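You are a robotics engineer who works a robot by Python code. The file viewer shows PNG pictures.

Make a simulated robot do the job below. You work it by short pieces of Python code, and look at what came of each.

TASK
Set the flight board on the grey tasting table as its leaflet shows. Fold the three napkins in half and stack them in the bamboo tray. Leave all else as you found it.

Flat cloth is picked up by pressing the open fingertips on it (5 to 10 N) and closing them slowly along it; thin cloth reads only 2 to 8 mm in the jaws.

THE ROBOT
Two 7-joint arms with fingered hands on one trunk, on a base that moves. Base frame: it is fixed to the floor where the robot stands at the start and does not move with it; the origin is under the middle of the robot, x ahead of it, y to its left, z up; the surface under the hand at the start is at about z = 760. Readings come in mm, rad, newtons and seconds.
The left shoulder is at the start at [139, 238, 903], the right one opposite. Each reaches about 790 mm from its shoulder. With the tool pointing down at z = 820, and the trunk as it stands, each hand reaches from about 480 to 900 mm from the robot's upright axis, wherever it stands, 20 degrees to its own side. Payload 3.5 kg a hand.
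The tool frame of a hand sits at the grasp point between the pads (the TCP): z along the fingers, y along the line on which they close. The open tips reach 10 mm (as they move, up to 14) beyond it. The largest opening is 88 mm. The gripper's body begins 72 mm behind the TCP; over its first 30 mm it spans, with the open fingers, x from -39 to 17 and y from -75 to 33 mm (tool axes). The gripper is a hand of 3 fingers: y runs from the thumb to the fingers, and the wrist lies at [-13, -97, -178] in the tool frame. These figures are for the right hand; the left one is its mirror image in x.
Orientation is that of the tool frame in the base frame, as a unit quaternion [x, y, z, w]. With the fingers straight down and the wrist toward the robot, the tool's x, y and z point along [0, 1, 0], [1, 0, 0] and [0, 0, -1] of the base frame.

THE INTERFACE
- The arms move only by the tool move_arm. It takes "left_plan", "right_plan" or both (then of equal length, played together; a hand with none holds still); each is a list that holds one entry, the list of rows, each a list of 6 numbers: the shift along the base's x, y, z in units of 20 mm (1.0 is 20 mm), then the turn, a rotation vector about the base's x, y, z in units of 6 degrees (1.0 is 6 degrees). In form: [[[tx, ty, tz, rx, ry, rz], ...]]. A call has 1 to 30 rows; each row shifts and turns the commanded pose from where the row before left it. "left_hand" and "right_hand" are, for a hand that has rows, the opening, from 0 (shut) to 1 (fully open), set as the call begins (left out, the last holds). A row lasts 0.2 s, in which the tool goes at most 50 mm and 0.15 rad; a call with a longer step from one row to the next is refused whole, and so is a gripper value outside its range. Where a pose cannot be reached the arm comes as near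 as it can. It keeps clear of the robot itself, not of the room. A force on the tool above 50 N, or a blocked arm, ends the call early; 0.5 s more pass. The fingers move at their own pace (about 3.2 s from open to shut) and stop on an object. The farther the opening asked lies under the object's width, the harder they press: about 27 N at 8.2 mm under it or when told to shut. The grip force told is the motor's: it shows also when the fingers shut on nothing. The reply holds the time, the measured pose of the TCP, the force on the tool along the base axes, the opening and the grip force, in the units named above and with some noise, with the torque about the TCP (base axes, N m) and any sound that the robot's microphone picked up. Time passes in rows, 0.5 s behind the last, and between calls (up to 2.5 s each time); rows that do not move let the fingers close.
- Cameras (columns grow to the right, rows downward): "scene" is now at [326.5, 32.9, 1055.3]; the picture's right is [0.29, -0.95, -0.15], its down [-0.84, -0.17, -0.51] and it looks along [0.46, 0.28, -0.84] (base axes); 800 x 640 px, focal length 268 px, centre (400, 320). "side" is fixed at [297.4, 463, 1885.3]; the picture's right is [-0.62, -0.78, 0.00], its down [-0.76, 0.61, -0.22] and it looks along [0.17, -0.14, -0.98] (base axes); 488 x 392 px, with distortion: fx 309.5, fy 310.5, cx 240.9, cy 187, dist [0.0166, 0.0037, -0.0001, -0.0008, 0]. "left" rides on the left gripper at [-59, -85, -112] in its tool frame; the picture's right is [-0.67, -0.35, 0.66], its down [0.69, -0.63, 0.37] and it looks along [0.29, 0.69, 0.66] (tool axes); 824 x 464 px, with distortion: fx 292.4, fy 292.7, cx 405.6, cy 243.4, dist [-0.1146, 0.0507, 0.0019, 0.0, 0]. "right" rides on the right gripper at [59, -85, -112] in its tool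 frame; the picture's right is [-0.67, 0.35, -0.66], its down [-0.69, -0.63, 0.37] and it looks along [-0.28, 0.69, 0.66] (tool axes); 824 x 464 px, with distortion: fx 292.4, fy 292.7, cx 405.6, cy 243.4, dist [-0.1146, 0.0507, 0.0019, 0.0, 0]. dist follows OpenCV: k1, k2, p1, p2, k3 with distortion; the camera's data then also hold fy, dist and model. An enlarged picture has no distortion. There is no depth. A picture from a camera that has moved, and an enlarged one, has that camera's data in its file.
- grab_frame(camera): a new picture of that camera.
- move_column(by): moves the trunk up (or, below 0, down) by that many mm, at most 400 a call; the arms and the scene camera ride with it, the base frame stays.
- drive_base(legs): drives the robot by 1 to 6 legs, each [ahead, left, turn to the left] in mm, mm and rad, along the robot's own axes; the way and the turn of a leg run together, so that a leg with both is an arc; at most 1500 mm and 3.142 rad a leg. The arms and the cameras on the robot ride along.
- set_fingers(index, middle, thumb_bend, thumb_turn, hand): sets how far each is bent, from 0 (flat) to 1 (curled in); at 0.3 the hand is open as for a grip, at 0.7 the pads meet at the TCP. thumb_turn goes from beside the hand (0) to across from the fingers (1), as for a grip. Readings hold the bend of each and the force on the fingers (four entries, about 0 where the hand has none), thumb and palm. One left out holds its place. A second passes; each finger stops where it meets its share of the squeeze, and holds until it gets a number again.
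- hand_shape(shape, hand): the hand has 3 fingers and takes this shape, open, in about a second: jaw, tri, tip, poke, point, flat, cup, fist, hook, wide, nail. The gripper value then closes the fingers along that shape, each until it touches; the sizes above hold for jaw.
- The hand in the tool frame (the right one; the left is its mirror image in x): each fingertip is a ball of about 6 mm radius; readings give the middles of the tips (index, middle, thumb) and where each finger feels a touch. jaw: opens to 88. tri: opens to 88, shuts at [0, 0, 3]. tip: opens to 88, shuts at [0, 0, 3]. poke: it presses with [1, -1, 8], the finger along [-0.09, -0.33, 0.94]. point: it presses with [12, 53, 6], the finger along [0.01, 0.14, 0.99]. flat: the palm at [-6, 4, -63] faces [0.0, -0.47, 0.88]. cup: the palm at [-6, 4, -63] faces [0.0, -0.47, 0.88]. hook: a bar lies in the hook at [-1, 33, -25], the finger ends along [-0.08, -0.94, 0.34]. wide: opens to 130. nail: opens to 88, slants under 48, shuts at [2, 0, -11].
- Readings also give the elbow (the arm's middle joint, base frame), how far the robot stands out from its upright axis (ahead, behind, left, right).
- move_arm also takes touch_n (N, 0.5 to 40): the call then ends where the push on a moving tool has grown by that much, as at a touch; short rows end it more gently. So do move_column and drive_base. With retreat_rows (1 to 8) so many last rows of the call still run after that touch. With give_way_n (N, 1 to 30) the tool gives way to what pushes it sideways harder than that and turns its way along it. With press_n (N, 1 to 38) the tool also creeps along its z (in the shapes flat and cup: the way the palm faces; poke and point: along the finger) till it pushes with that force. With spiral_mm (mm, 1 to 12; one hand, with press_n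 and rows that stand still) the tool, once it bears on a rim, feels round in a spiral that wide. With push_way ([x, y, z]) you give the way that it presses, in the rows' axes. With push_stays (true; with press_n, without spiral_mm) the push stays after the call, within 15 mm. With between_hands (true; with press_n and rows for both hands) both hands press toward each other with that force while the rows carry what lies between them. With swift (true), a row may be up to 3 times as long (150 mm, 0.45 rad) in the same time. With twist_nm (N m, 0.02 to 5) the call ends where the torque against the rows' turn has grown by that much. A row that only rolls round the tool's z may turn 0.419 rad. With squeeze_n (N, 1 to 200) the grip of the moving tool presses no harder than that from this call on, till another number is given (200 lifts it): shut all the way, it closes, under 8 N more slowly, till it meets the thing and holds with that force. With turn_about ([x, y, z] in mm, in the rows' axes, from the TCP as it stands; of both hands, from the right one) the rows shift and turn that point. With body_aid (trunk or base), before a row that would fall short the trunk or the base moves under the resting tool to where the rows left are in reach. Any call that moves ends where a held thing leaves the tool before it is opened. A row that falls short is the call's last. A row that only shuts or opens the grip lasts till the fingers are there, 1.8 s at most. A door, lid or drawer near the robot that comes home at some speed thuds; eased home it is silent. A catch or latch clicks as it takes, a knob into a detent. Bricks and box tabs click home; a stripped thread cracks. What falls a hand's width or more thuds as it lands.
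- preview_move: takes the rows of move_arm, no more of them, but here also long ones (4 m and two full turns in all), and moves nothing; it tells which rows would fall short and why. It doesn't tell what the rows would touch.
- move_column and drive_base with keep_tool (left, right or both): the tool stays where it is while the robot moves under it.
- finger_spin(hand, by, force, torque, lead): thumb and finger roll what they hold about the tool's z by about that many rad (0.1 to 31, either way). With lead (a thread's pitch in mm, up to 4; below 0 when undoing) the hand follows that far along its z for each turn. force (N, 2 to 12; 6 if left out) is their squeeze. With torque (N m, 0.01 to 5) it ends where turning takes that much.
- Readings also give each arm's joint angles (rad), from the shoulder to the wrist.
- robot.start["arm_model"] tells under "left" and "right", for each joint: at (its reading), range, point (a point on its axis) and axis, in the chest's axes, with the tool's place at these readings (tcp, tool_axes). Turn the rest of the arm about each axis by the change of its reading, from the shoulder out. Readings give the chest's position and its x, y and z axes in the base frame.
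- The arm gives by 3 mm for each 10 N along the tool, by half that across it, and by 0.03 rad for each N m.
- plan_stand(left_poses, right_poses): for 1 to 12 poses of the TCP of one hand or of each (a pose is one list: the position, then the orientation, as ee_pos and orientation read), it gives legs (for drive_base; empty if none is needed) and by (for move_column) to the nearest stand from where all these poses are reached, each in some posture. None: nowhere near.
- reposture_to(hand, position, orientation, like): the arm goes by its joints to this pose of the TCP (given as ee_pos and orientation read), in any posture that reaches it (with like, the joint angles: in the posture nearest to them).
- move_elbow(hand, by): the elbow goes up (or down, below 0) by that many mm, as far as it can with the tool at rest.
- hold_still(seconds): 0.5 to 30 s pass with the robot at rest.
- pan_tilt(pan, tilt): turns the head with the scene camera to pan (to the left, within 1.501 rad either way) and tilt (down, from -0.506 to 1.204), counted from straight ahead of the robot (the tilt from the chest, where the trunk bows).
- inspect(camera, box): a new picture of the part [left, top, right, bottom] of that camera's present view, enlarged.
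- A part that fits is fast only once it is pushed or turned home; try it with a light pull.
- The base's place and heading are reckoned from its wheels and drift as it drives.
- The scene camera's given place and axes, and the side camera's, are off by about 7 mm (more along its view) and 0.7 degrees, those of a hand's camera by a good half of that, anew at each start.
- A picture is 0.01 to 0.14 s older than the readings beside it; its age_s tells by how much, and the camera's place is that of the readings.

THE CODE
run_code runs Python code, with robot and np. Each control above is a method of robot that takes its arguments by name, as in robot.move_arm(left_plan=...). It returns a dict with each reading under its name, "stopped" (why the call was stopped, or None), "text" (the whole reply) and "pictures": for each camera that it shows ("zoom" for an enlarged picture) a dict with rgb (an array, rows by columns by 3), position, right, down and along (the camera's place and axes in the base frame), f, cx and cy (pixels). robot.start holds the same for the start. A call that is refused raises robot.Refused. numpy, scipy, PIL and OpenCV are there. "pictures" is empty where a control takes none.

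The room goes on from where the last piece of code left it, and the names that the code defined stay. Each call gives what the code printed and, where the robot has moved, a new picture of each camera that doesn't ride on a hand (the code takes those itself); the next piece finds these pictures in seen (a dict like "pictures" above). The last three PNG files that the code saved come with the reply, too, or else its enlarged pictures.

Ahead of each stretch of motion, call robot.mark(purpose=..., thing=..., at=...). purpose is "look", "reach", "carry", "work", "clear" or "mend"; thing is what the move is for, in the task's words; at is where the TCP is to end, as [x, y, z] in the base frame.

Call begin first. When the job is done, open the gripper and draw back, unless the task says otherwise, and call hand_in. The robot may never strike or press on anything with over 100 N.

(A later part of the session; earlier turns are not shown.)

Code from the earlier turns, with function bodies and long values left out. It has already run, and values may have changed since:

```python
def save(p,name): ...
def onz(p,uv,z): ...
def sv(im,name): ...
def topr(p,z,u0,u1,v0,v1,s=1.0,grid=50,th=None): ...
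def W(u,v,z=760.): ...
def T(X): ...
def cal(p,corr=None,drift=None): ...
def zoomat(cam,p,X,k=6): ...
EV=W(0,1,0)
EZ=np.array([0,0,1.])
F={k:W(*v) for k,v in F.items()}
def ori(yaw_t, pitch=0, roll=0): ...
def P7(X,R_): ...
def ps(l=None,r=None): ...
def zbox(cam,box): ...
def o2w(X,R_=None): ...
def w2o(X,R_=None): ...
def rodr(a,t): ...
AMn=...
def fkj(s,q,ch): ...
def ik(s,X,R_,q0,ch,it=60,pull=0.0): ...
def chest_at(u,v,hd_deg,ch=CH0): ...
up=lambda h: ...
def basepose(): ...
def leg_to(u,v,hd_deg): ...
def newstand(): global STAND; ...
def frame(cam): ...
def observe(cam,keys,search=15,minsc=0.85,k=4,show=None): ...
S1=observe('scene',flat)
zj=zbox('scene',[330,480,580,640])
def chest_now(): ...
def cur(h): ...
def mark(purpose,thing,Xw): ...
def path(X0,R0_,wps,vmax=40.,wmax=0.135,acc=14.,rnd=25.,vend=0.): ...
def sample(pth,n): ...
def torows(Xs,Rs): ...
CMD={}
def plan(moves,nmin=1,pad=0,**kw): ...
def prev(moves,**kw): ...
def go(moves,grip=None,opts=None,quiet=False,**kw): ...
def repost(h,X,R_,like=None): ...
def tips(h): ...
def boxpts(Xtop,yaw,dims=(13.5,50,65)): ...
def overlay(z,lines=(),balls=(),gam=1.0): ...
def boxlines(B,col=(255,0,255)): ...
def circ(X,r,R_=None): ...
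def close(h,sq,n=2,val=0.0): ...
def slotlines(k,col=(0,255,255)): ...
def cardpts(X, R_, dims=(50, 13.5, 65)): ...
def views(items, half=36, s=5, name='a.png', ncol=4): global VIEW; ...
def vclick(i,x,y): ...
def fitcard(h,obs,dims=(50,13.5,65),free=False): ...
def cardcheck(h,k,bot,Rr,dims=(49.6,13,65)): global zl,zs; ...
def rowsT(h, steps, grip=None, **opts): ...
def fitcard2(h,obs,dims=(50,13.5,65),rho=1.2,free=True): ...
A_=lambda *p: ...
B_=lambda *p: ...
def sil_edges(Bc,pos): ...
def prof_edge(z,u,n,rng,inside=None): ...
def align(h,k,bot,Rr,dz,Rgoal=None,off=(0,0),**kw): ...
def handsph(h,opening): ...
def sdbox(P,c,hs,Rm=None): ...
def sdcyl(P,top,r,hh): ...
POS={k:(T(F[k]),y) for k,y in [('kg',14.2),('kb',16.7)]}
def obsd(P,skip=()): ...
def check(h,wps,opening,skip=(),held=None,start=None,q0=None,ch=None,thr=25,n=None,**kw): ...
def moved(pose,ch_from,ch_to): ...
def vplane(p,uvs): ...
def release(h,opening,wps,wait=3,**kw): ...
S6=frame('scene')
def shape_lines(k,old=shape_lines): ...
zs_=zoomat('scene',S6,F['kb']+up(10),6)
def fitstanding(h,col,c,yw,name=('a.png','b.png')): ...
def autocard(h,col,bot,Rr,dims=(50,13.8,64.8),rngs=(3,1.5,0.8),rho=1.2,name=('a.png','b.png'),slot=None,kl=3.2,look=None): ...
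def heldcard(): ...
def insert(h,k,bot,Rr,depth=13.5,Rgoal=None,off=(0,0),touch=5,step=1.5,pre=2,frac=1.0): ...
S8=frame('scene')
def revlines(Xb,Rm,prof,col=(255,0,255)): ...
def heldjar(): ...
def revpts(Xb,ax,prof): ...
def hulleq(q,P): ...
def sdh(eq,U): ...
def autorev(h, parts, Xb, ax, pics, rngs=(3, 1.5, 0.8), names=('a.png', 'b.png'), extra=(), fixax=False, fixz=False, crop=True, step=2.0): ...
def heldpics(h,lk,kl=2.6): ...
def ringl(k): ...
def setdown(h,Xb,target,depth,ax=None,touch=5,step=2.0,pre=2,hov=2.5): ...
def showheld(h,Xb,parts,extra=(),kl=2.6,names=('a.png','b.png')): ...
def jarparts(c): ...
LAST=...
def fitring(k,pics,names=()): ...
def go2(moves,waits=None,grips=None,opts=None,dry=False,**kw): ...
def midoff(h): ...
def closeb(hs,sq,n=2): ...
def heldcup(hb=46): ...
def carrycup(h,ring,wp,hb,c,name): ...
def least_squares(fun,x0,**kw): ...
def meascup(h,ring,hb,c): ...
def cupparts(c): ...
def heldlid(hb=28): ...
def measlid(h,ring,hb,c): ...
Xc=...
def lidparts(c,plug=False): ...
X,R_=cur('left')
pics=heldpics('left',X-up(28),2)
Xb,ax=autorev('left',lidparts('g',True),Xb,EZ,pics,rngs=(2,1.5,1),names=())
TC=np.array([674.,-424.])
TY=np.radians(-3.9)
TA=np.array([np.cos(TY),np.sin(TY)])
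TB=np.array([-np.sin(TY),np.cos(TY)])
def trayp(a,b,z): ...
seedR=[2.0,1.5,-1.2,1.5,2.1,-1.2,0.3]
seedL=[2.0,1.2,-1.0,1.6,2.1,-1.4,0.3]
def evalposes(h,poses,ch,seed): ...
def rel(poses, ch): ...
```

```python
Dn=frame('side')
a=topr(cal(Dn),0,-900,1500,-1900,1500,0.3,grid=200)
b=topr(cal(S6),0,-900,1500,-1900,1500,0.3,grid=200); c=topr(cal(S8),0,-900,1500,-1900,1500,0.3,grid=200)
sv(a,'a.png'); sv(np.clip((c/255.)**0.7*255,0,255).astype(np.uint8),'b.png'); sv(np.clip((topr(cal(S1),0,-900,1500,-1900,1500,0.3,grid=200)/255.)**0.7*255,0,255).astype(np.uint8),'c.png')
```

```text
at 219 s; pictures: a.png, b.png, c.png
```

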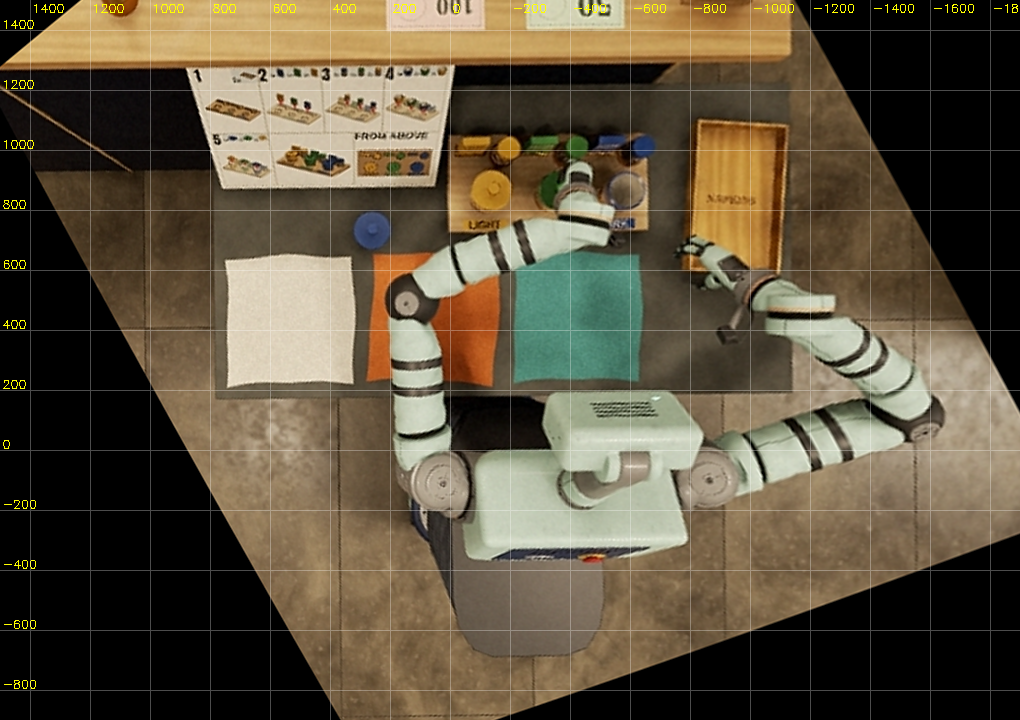

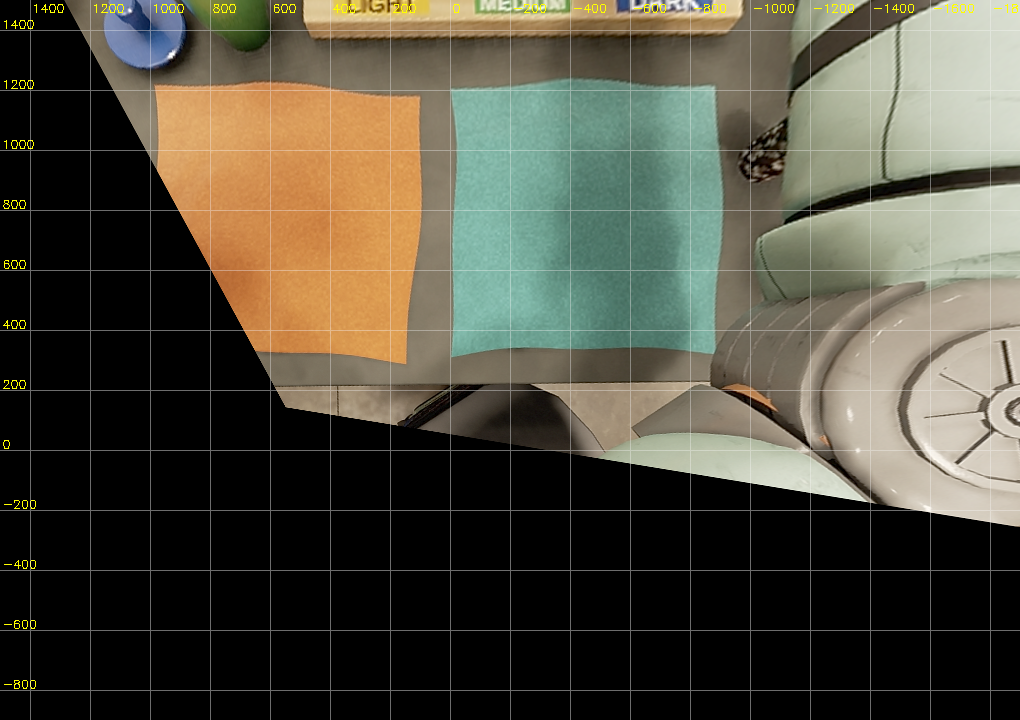

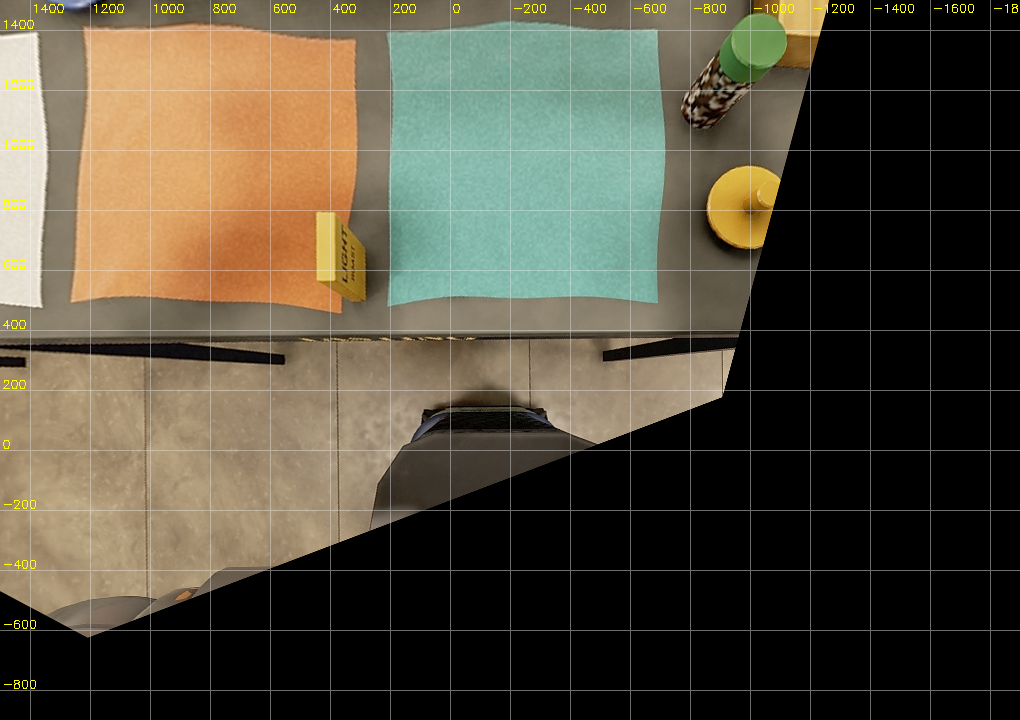

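```python
print('sideboard plinth',T(onz(cal(zs_),[(178,198),(300,445)],0)))
seedR=[2.0,1.5,-1.0,2.0,2.0,-1.6,1.5]; seedL=seedR
for (u0,v0,hd) in[(230,-900,55),(300,-900,62),(400,-900,70),(674,-930,86)]:
    ch=chest_at(u0,v0,hd)
    pr=[(trayp(100,b,z),ori(86)) for b,z in[(120,905),(40,855),(-42,778)]]; pl=[(trayp(-100,b,z),ori(86)) for b,z in[(120,905),(40,855),(-42,778)]]
    print((u0,v0,hd),'R',evalposes('right',pr,ch,seedR),'L',evalposes('left',pl,ch,seedL)); print('  ',ps(r=rel(pr,ch),l=rel(pl,ch)).replace('\n',' '))
for (u0,v0,hd) in[(-90,-120,0),(-60,-120,0),(-60,-350,20),(-30,-400,28)]:
    ch=chest_at(u0,v0,hd)
    pr=[(W(440,-222,z),ori(0)) for z in(770,905)]; pl=[(W(440,-20,z),ori(0)) for z in(770,905)]
    print((u0,v0,hd),'R',evalposes('right',pr,ch,seedR),'L',evalposes('left',pl,ch,seedL)); print('  ',ps(r=rel(pr,ch),l=rel(pl,ch)).replace('\n',' '))
```

```text
sideboard plinth [[ 3145.6 -1604.7     0. ]
 [ 2411.6 -1595.6     0. ]]
(230, -900, 55) R (np.float64(0.0), np.float64(0.67), [np.float64(0.71), np.float64(1.38), np.float64(1.81)], [1.6, 1.3, -0.8, 1.8, 1.8, -1.4, 0.7]) L (np.float64(0.0), np.float64(0.12), [np.float64(1.27), np.float64(1.57), np.float64(1.77)], [2.5, 0.6, -1.7, 1.8, 2.1, -2.0, 2.9])
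   legs: [[75.0, 0.0, 0.0]] by: 0.0
(300, -900, 62) R (np.float64(0.0), np.float64(0.41), [np.float64(1.23), np.float64(1.71), np.float64(2.11)], [1.6, 1.5, -0.9, 2.1, 1.7, -1.3, 1.0]) L (np.float64(0.0), np.float64(0.1), [np.float64(1.42), np.float64(1.72), np.float64(1.92)], [2.6, 0.6, -1.7, 1.9, 2.1, -1.9, 2.9])
   legs: [[75.0, 0.0, 0.0]] by: 0.0
(400, -900, 70) R (np.float64(0.0), np.float64(0.1), [np.float64(1.61), np.float64(2.03), np.float64(2.41)], [1.7, 1.7, -1.0, 2.4, 1.7, -1.4, 1.4]) L (np.float64(0.0), np.float64(0.07), [np.float64(1.63), np.float64(1.94), np.float64(2.17)], [2.6, 0.7, -1.6, 2.2, 2.1, -1.9, 2.9])
   legs: [] by: 0.0
(674, -930, 86) R (np.float64(0.1), np.float64(0.03), [np.float64(1.78), np.float64(2.15), np.float64(2.49)], [1.9, 0.9, -1.0, 2.5, 2.2, -2.5, 2.9]) L (np.float64(29.8), np.float64(0.04), [np.float64(1.87), np.float64(2.25), np.float64(2.47)], [1.5, 1.0, -0.6, 2.5, 2.2, -2.7, 2.6])
   legs: [] by: 0.0
(-90, -120, 0) R (np.float64(0.0), np.float64(0.15), [np.float64(2.36), np.float64(2.17)], [2.4, 1.2, -1.2, 2.2, 2.2, -2.0, 2.1]) L (np.float64(0.0), np.float64(0.17), [np.float64(2.35), np.float64(2.16)], [2.4, 1.2, -1.2, 2.2, 2.2, -2.0, 2.2])
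   legs: [] by: 0.0
(-60, -120, 0) R (np.float64(0.0), np.float64(0.05), [np.float64(2.46), np.float64(2.26)], [2.5, 1.2, -1.2, 2.3, 2.2, -2.0, 2.2]) L (np.float64(0.0), np.float64(0.06), [np.float64(2.45), np.float64(2.25)], [2.5, 1.2, -1.2, 2.3, 2.2, -2.0, 2.2])
   legs: [] by: 0.0
(-60, -350, 20) R (np.float64(0.0), np.float64(0.1), [np.float64(2.23), np.float64(2.06)], [2.7, 1.0, -1.5, 2.1, 2.4, -2.1, 2.7]) L (np.float64(0.0), np.float64(0.32), [np.float64(2.19), np.float64(2.01)], [2.1, 1.3, -1.0, 2.0, 2.0, -1.7, 1.4])
   legs: [] by: 0.0
(-30, -400, 28) R (np.float64(38.4), np.float64(0.17), [np.float64(2.23), np.float64(2.08)], [2.8, 1.0, -1.6, 2.1, 2.5, -2.1, 2.8]) L (np.float64(0.0), np.float64(0.4), [np.float64(2.11), np.float64(1.94)], [2.1, 1.3, -1.0, 1.9, 2.0, -1.7, 1.2])
   legs: [] by: 0.0
at 219 s; pictures: scene, side
```

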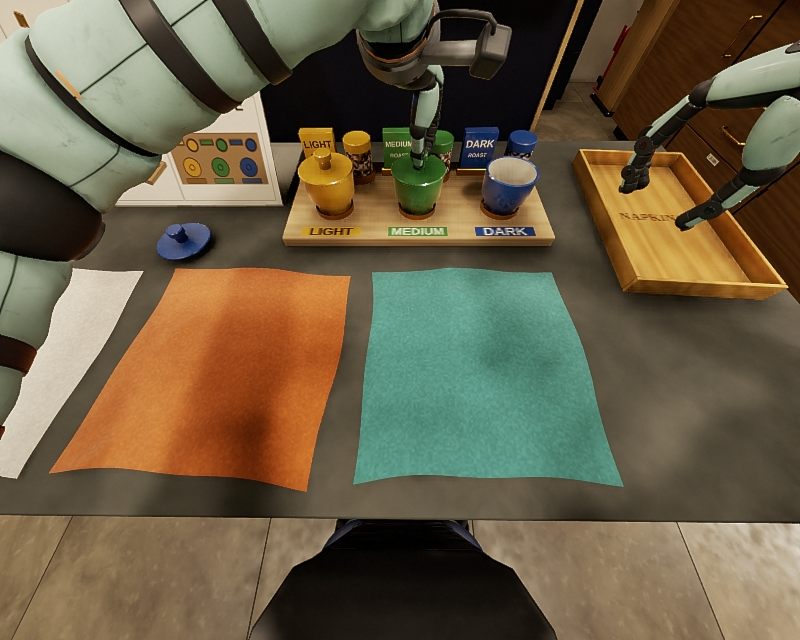

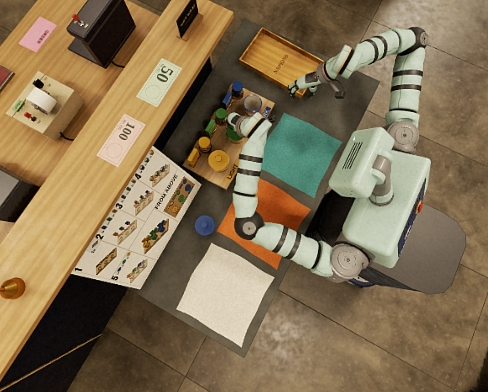

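```python
CMD.clear(); X,R_=cur('left')
wL=[(X+up(36),R_),(W(610,60,900),ori(-8)),(F['lb']+up(70)-20*EV,ori(0)),(F['lb']+up(36),ori(0))]
check('left',wL,38,thr=22,rnd=30); prev({'left':wL},rnd=30)
def handgap(pl,pr,ol=30,orr=38):
    Sl,rl=handsph('left',ol); Sr,rr=handsph('right',orr); A=pl[0]+pl[1].apply(Sl); B=pr[0]+pr[1].apply(Sr)
    return round(float((np.linalg.norm(A[:,None]-B[None],axis=2)-rl[:,None]-rr[None]).min()),1)
print([handgap((W(*p),ori(y)),cur('right')) for p,y in[((678,-186,862),-38),((650,-165,886),-38),((590,-90,888),-30)]])
mark('reach','blue lid',F['lb']-up(2))
r=release('left',38,wL,wait=3,rnd=30)
XlB,_=autorev('left',lidparts('b'),F['lb']-up(30.7),EZ,heldpics('left',F['lb']-up(15),2),rngs=(4,2,1),fixax=True,fixz=True)
sv(overlay(zoomat('scene',frame('scene'),F['cg']+up(40),4),(),(),0.8),'c.png')
```

```text
ik err 0.0 margin j4 0.55 q [1.67, 1.69, -0.9, 1.95, 1.81, -1.44, 1.19] elbow [283.2 459.9 964.4] {'ug': (10.5, 0, 0.0), 'lg': (5.5, 0, 0.0)}
13 rows: every row is in reach
[32.1, 54.3, 109.3]
t 224.1 stopped: None {}
  left [615.8 282.4 826.5] yaw -0.3 z [0.003, 0.002, -1.0] F [-1.7  0.6  0.1] w 37.4 gf 0.2 ff [0.0, 0.0, 0.0, 0.0, 0.0, 0.0] q [1.57, 1.66, -0.78, 1.95, 1.8, -1.48, 1.19]
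bottom [615.26, 282.73, 761.02] axis [0.005, 0.005, 1.0] inl [('left', 0, 84, 103, 0.02), ('scene', 0, 81, 91, -0.01), ('scene', 1, 13, 13, -0.03)]
at 224 s; pictures: scene, side, a.png, b.png, c.png
```

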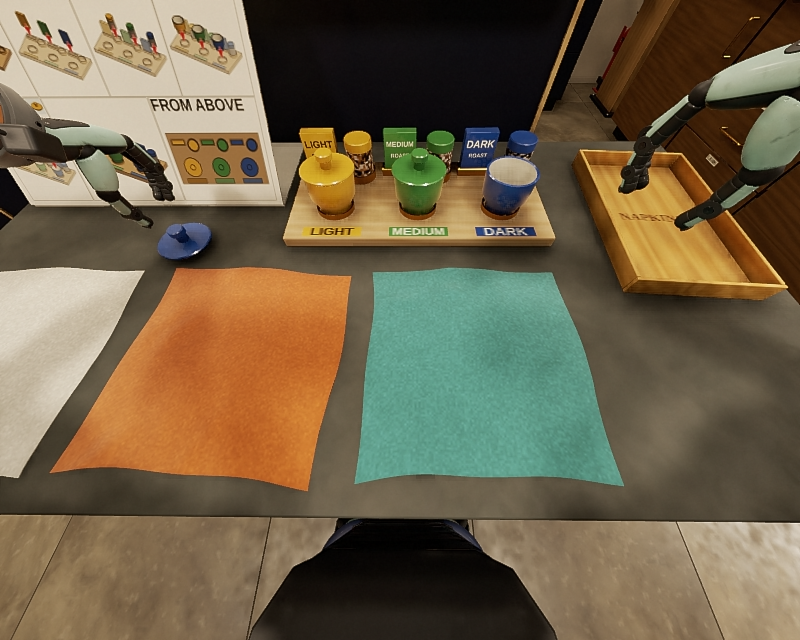

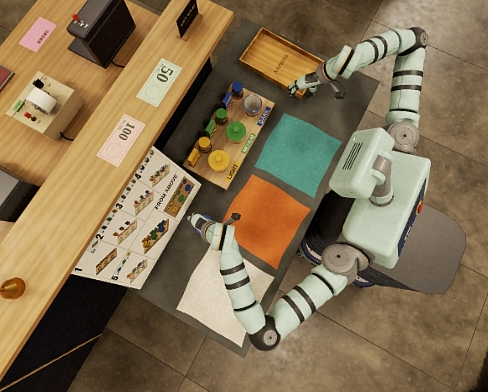

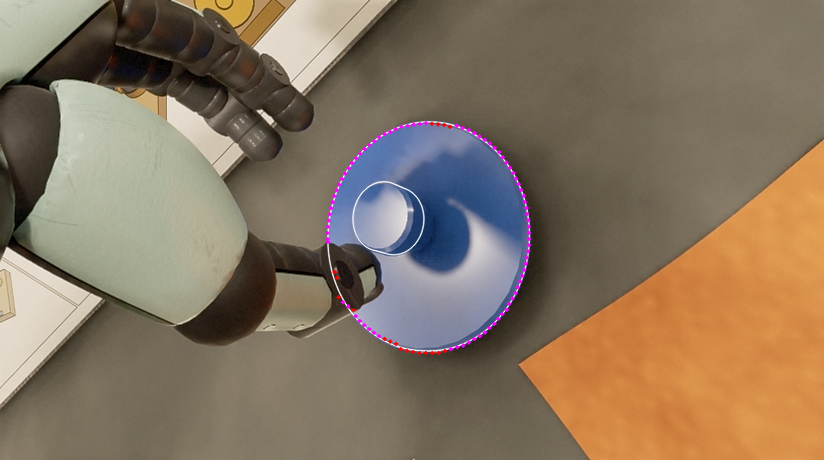

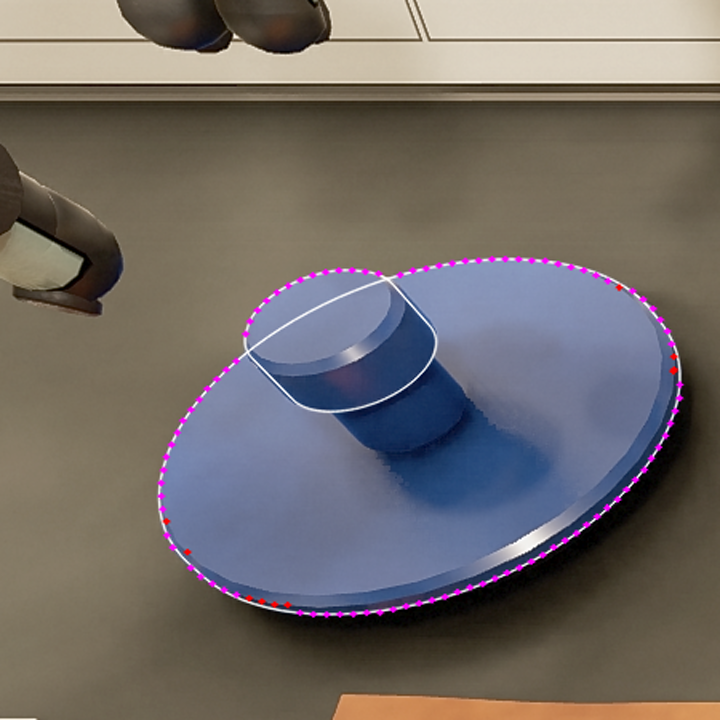

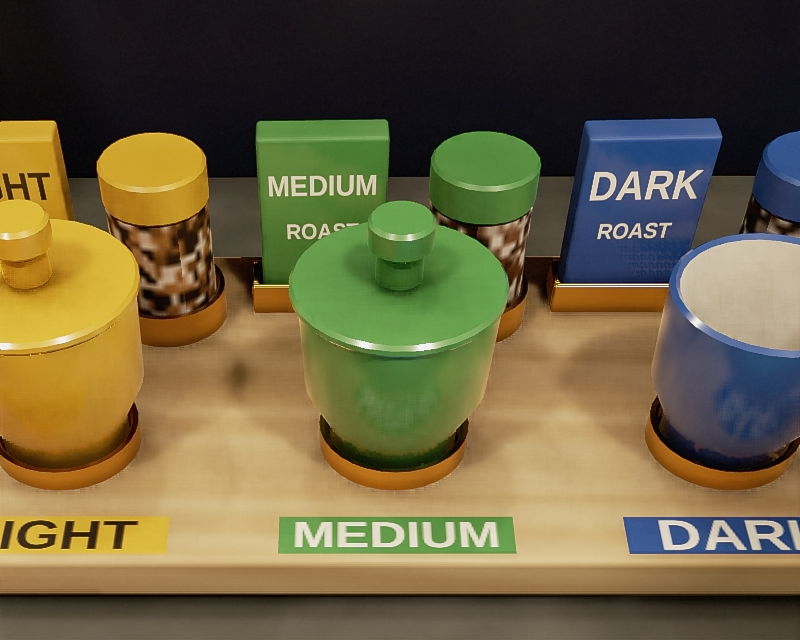

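```python
import inspect as _i
RL=ori(0); XL=np.r_[XlB[:2],789.3]+RL.apply([-1,1.5,0])
print(T(XL),T(XlB),T(F['cb']))
hbl=28.3
wpsL=[(XL+up(55),RL),(W(585,150,885),ori(-10)),(W(585,-90,888),ori(-30)),(W(650,-165,886),ori(-38)),(F['cb']+up(50.5+hbl+10),ori(-38))]
check('left',wpsL,15,skip=('lb',),held=heldlid(hbl),start=(XL,RL),thr=30)
```

```text
[616.8 281.7 789.3] [615.3 282.7 761. ] [ 678.6 -185.8  788.8]
 ik err 0.0 margin j4 0.47 q [2.21, 0.31, -0.94, 0.94, 1.67, -1.61, 0.9] elbow [458.9 111.7 959.2] {'table': (18.3, 0, 0.0), 'held>table': (0.0, 12, 0.0), 'ub': (28.3, 0, 1.0), 'held>ub': (10.0, 12, 1.0), 'held>ly': (27.8, 2, 0.51), 'held>lg': (26.9, 1, 0.77)}
at 224 s; pictures: none, as the robot has not moved
```

```python
mark('reach','blue lid',XL)
r=go({'left':[(XL,RL)]},vmax=12)
r=closeb(['left'],10,n=3)
X,R_=cur('left'); hbl=X[2]-761; print(hbl)
```

```text
t 225.3 stopped: None {}
  left [616.9 281.  788.6] yaw -0.3 z [0.003, 0.002, -1.0] F [ 0.2 -0.2  0.1] w 37.4 gf 0.1 ff [0.0, 0.1, 0.0, 0.0, 0.0, 0.1] q [1.49, 1.65, -0.79, 1.98, 1.69, -1.38, 1.2]
  >> ["left joints allow a turn about the tool's z of: [1.745, -1.222]"]
t 227.4 stopped: None {}
  left [617.  281.  788.6] yaw -0.3 z [0.003, 0.002, -1.0] F [ 0.1 -0.3  0.1] w 16.7 gf 7.2 ff [3.4, 2.2, 0.1, 0.0, 5.3, 0.0] q [1.49, 1.66, -0.79, 1.98, 1.69, -1.38, 1.2]
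   [[-5.3, 11.2, 3.3], [9.1, 11.8, 3.2], [-0.2, -17.4, 1.8]]
27.600000000000023
at 227 s; pictures: scene, side
```

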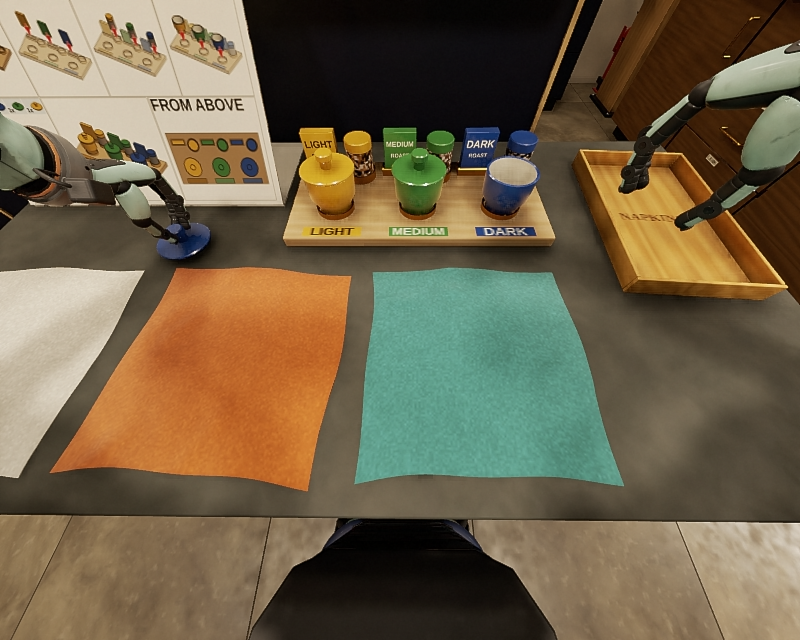

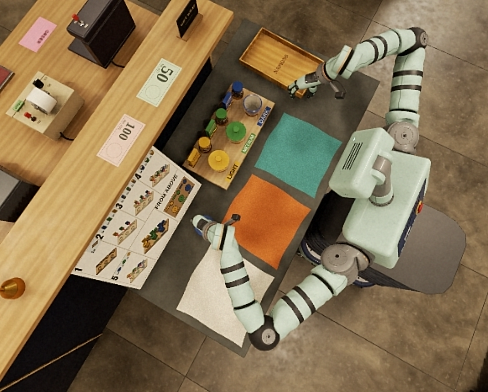

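```python
p=frame('left'); z=zoomat('left',p,X-up(10),2.5); save(z,'a.png')
wpsL=[(XL+up(55),RL),(W(585,150,885),ori(-10)),(W(585,-90,888),ori(-30)),(W(650,-165,886),ori(-38)),(F['cb']+up(50.5+hbl+11),ori(-38))]
prev({'left':wpsL})
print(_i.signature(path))
```

```text
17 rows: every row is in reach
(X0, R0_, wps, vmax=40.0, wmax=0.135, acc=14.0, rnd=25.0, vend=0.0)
at 227 s; pictures: scene, side, a.png
```

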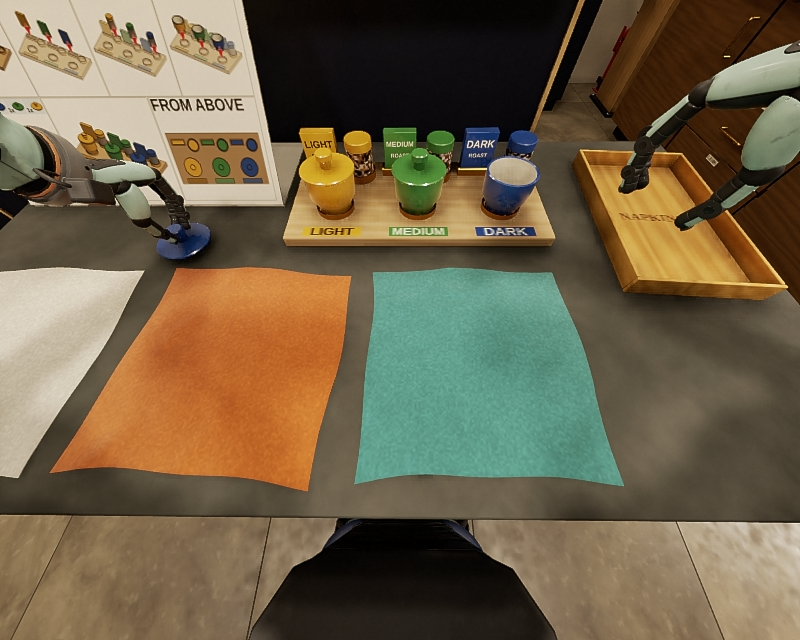

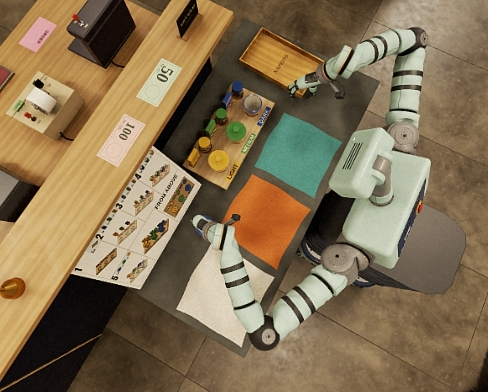

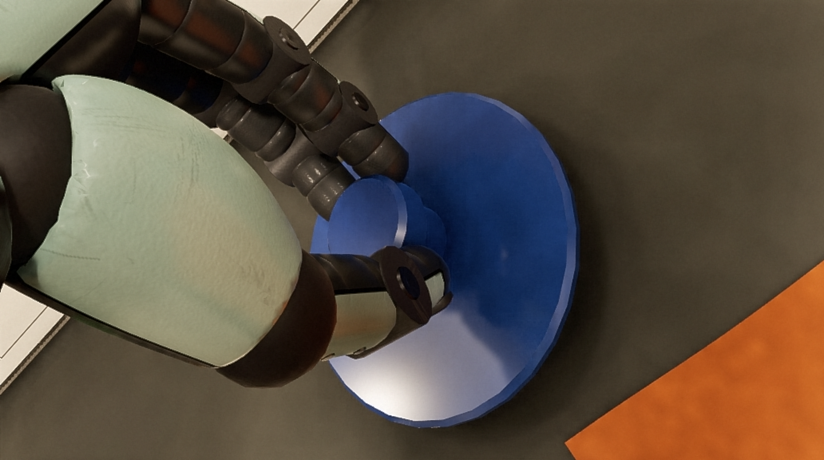

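```python
mark('carry','blue lid',F['cb']+up(50.5+hbl-6))
r=go({'left':wpsL})
Xb,ax,Xc=measlid('left','cb',hbl,'b')
```

```text
t 231.8 stopped: None {}
  left [ 678.7 -186.4  876.8] yaw -37.9 z [-0.002, -0.001, -1.0] F [-0.5  0.3 -0.9] w 14.0 gf 9.3 ff [4.8, 4.9, 0.0, 0.0, 8.8, 0.0] q [2.2, 0.29, -0.9, 0.94, 1.64, -1.63, 0.9]
  >> ["left joints allow a turn about the tool's z of: [0.524, -0.524]"]
bottom [677.79, -186.93, 779.18] axis [0.02, 0.013, 1.0] inl [('left', 0, 71, 90, 0.01), ('scene', 0, 81, 115, -0.11)]
  cup rim [ 677.8 -186.9  839. ] vs ring [-0.8 -1.1 50.2]
bottom [677.45, -182.53, 850.87] axis [0.074, -0.047, 0.996] inl [('left', 0, 53, 91, 0.14), ('scene', 0, 23, 45, -0.29), ('scene', 1, 3, 10, -0.6), ('scene', 2, 18, 28, -0.22)]
bottom-rim [-0.3  4.4 11.9]
at 232 s; pictures: scene, side, c.png, a.png, b.png
```

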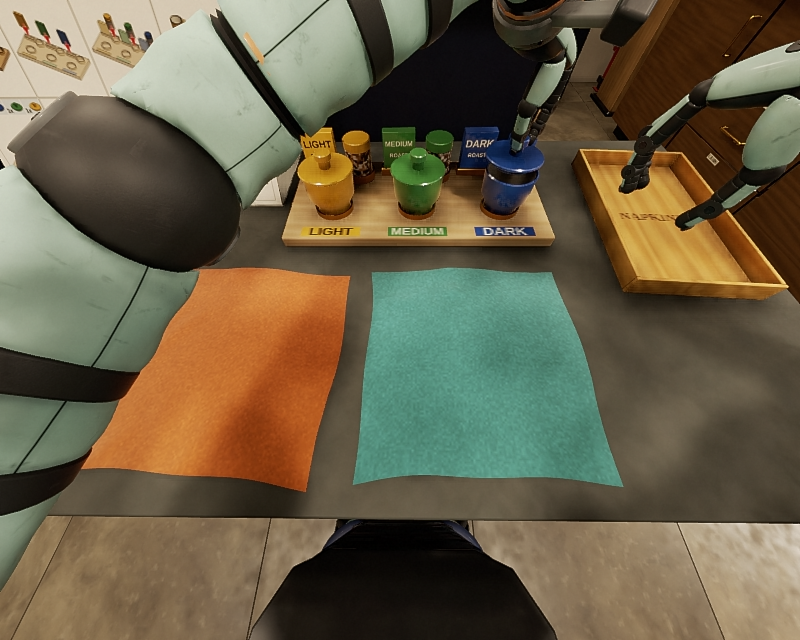

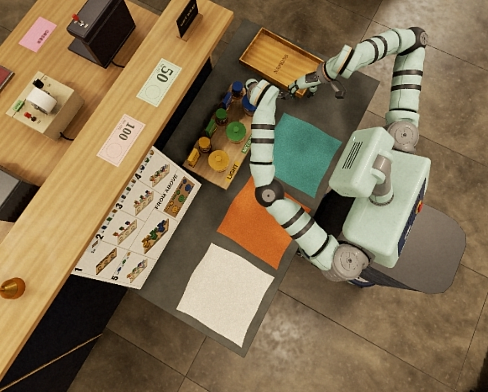

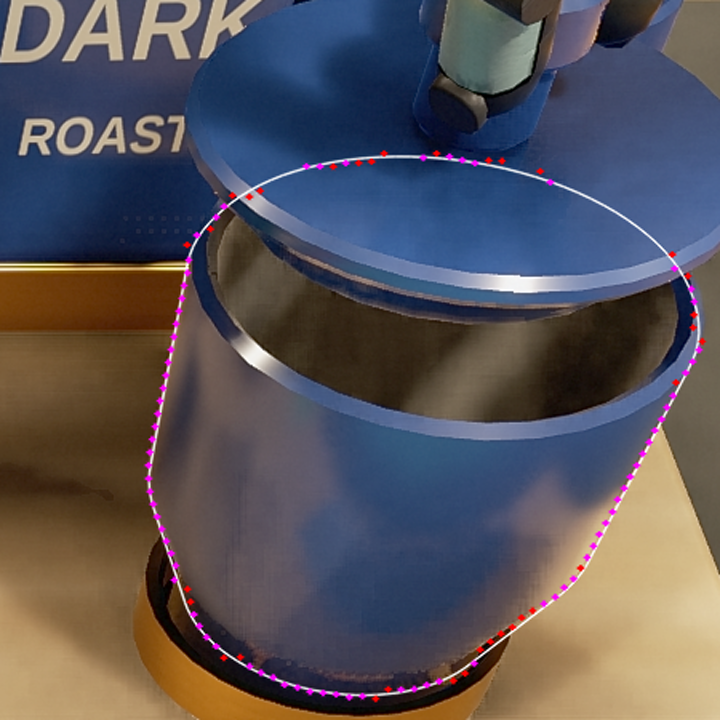

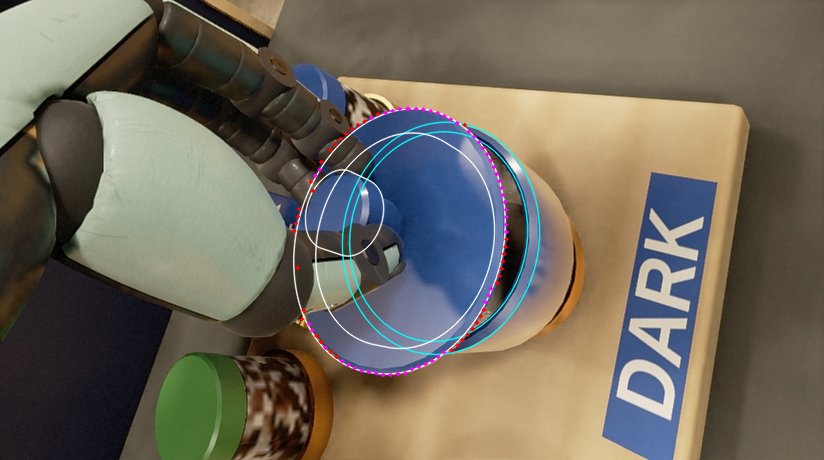

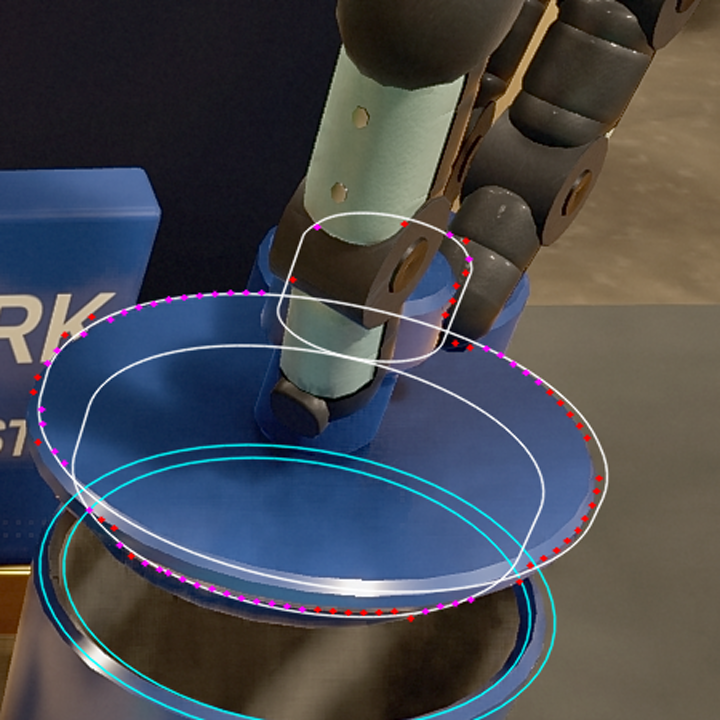

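```python
X,R_=cur('left'); pics=heldpics('left',X-up(28),2)
Xb,ax=autorev('left',lidparts('b',True),Xb+1.0*EV,ax,pics,rngs=(3,2,1.5,1),extra=[(circ(Xc,35),(0,255,255)),(circ(Xc,31.7),(0,255,255))]); print('bottom-rim',T(Xb-Xc))
print(LAST['left_fingertips'])
```

```text
bottom [677.38, -182.54, 850.9] axis [0.072, -0.05, 0.996] inl [('left', 0, 55, 94, 0.1), ('scene', 0, 23, 46, -0.28), ('scene', 1, 4, 15, -0.67), ('scene', 2, 19, 28, -0.21)]
bottom-rim [-0.4  4.4 11.9]
[[-5.3, 10.2, 2.9], [10.0, 11.6, 2.0], [-0.2, -15.7, 1.9]]
at 232 s; pictures: a.png, b.png
```

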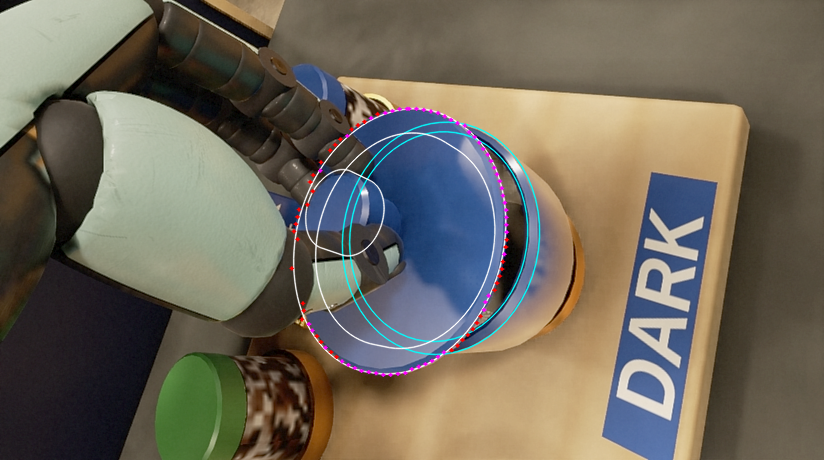

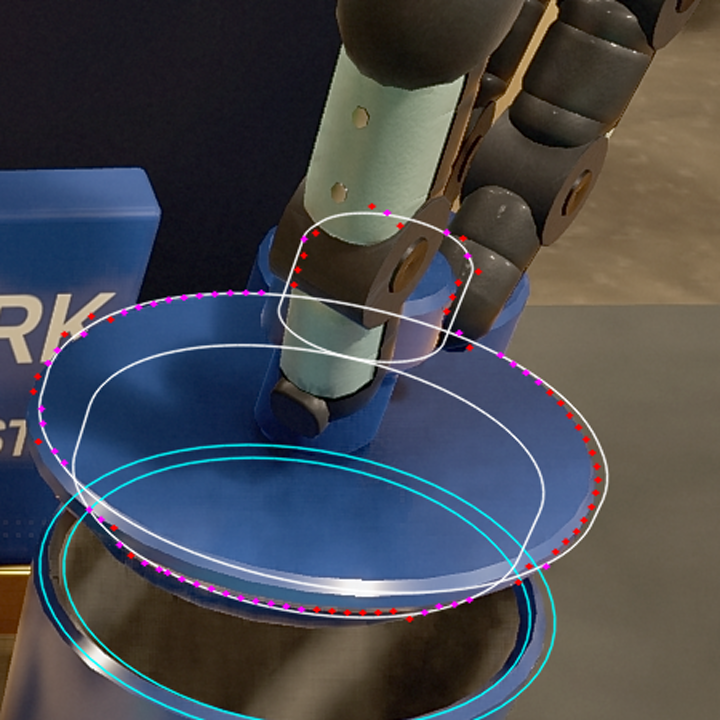

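```python
Xb_=Xb+0.7*EV
Xb2=setdown('left',Xb_,Xc,9.5,ax=ax,pre=3)
X,R_=cur('left'); pics=heldpics('left',X-up(28),2)
Xb3,ax3=autorev('left',lidparts('b',True),Xb2,EZ,pics,rngs=(3,2,1.5,1),extra=[(circ(Xc,35),(0,255,255))]); print('bottom-rim',T(Xb3-Xc))
```

```text
t 234.3 stopped: stopped in row 9 (left hand): the force on the tool changed by as much as was asked; the commanded pose now lies on the row's line, as far along as the tool got {}
  left [ 677.4 -189.8  860. ] yaw -38.4 z [0.073, -0.049, -0.996] F [-0.3  1.5  1.9] w 12.9 gf 9.7 ff [4.8, 5.7, 0.0, 0.1, 9.3, 0.1] q [2.12, 0.34, -0.92, 1.1, 1.52, -1.53, 0.96]
  bottom-rim [ 0.3  0.5 -5.1]
bottom [680.71, -186.6, 832.06] axis [0.043, -0.006, 0.999] inl [('left', 0, 69, 84, 0.05), ('scene', 0, 37, 50, -0.04), ('scene', 1, 5, 10, -0.32), ('scene', 2, 12, 25, -0.48)]
bottom-rim [ 2.9  0.3 -6.9]
at 234 s; pictures: scene, side, a.png, b.png
```

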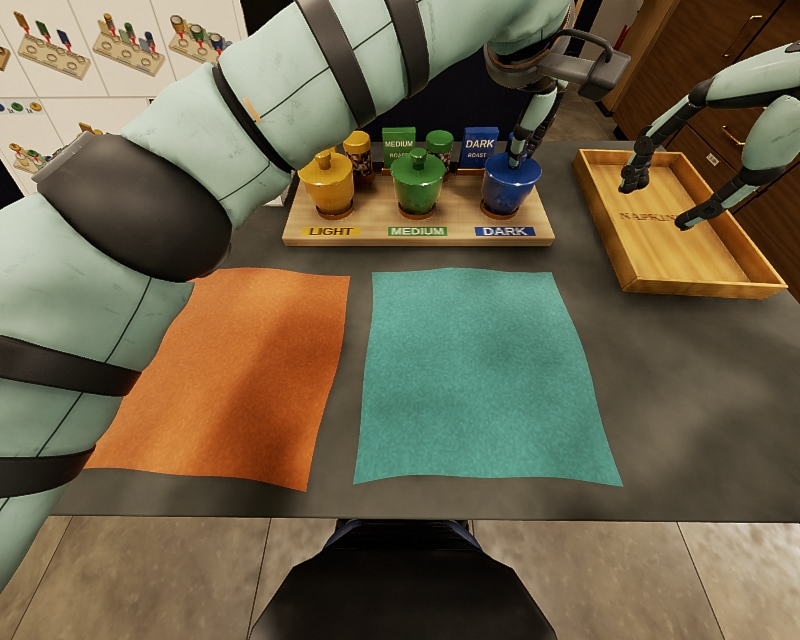

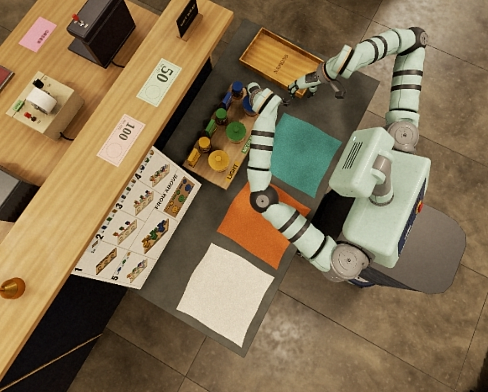

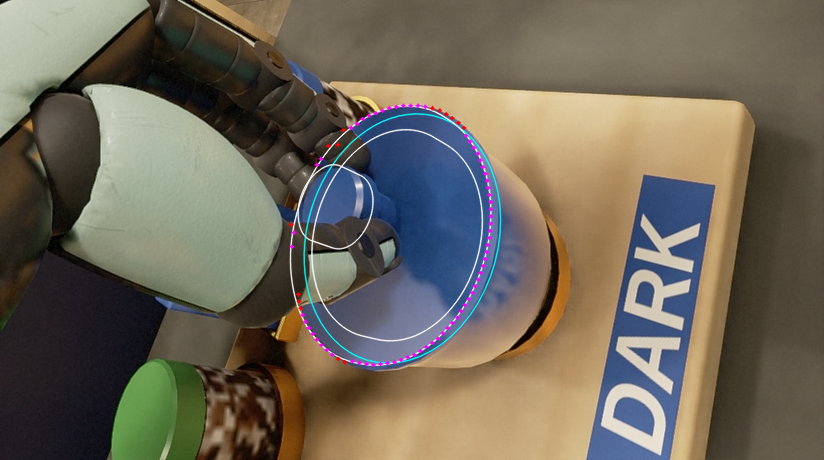

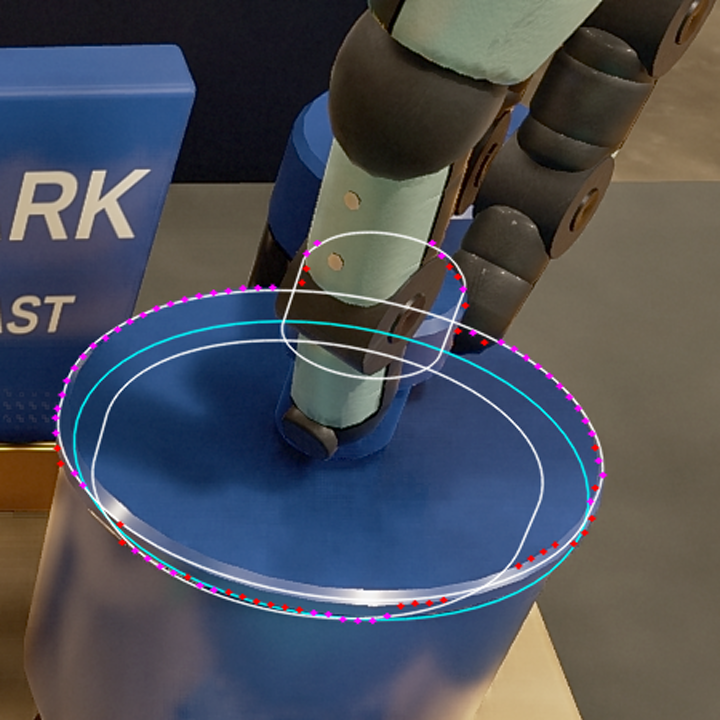

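```python
X,R_=cur('left')
POS['lb']=(T(F['cb'])+up(74.5),0)
wrel=[(X+up(42)-R_.apply([0,0,0]),R_),(W(600,-60,905),ori(-25)),(W(558,55,880),ori(-8))]
CMD['left']=None
check('left',wrel,48,skip=('lb','ub'),thr=30); prev({'left':wrel})
```

```text
 ik err 0.0 margin j4 0.41 q [2.17, 1.18, -1.08, 2.1, 1.99, -1.91, 1.88] elbow [403.7 355.1 997.5] {}
11 rows: every row is in reach
at 234 s; pictures: scene, side
```

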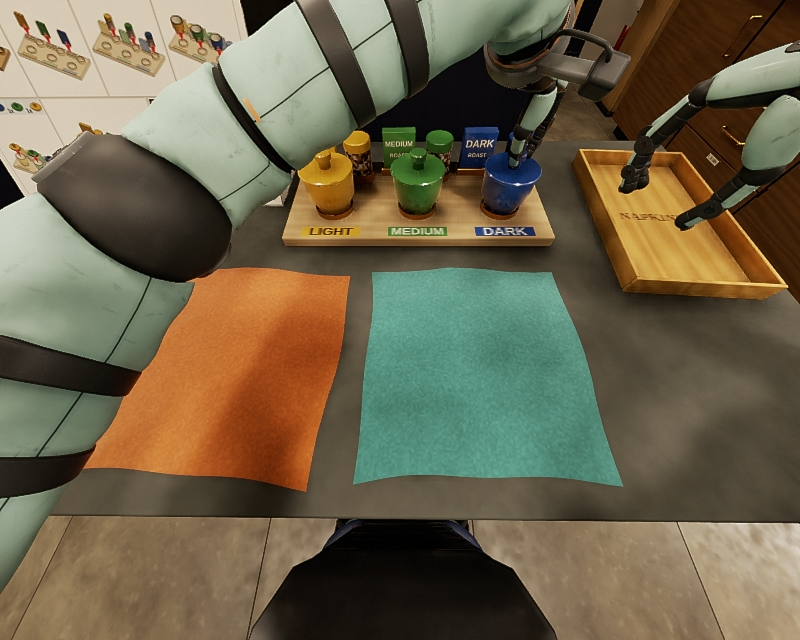

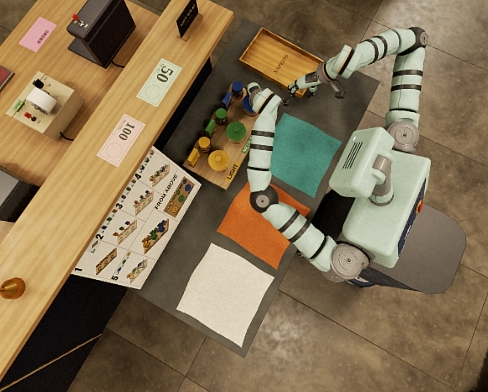

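```python
mark('clear','blue lid',wrel[-1][0])
r=release('left',48,wrel,wait=4)
p=frame('scene'); z=zbox('scene',[270,90,570,260]); save(z,'a.png')
z=zbox('scene',[440,110,570,235]); save(z,'b.png')
```

```text
t 239.6 stopped: None {}
  left [558.4  54.2 879.5] yaw -7.9 z [-0.001, -0.003, -1.0] F [ 0.   1.1 -0.1] w 46.3 gf 0.1 ff [0.0, 0.0, 0.0, 0.1, 0.0, 0.1] q [2.13, 1.16, -1.03, 2.1, 1.99, -1.97, 1.91]
at 240 s; pictures: scene, side, a.png, b.png
```

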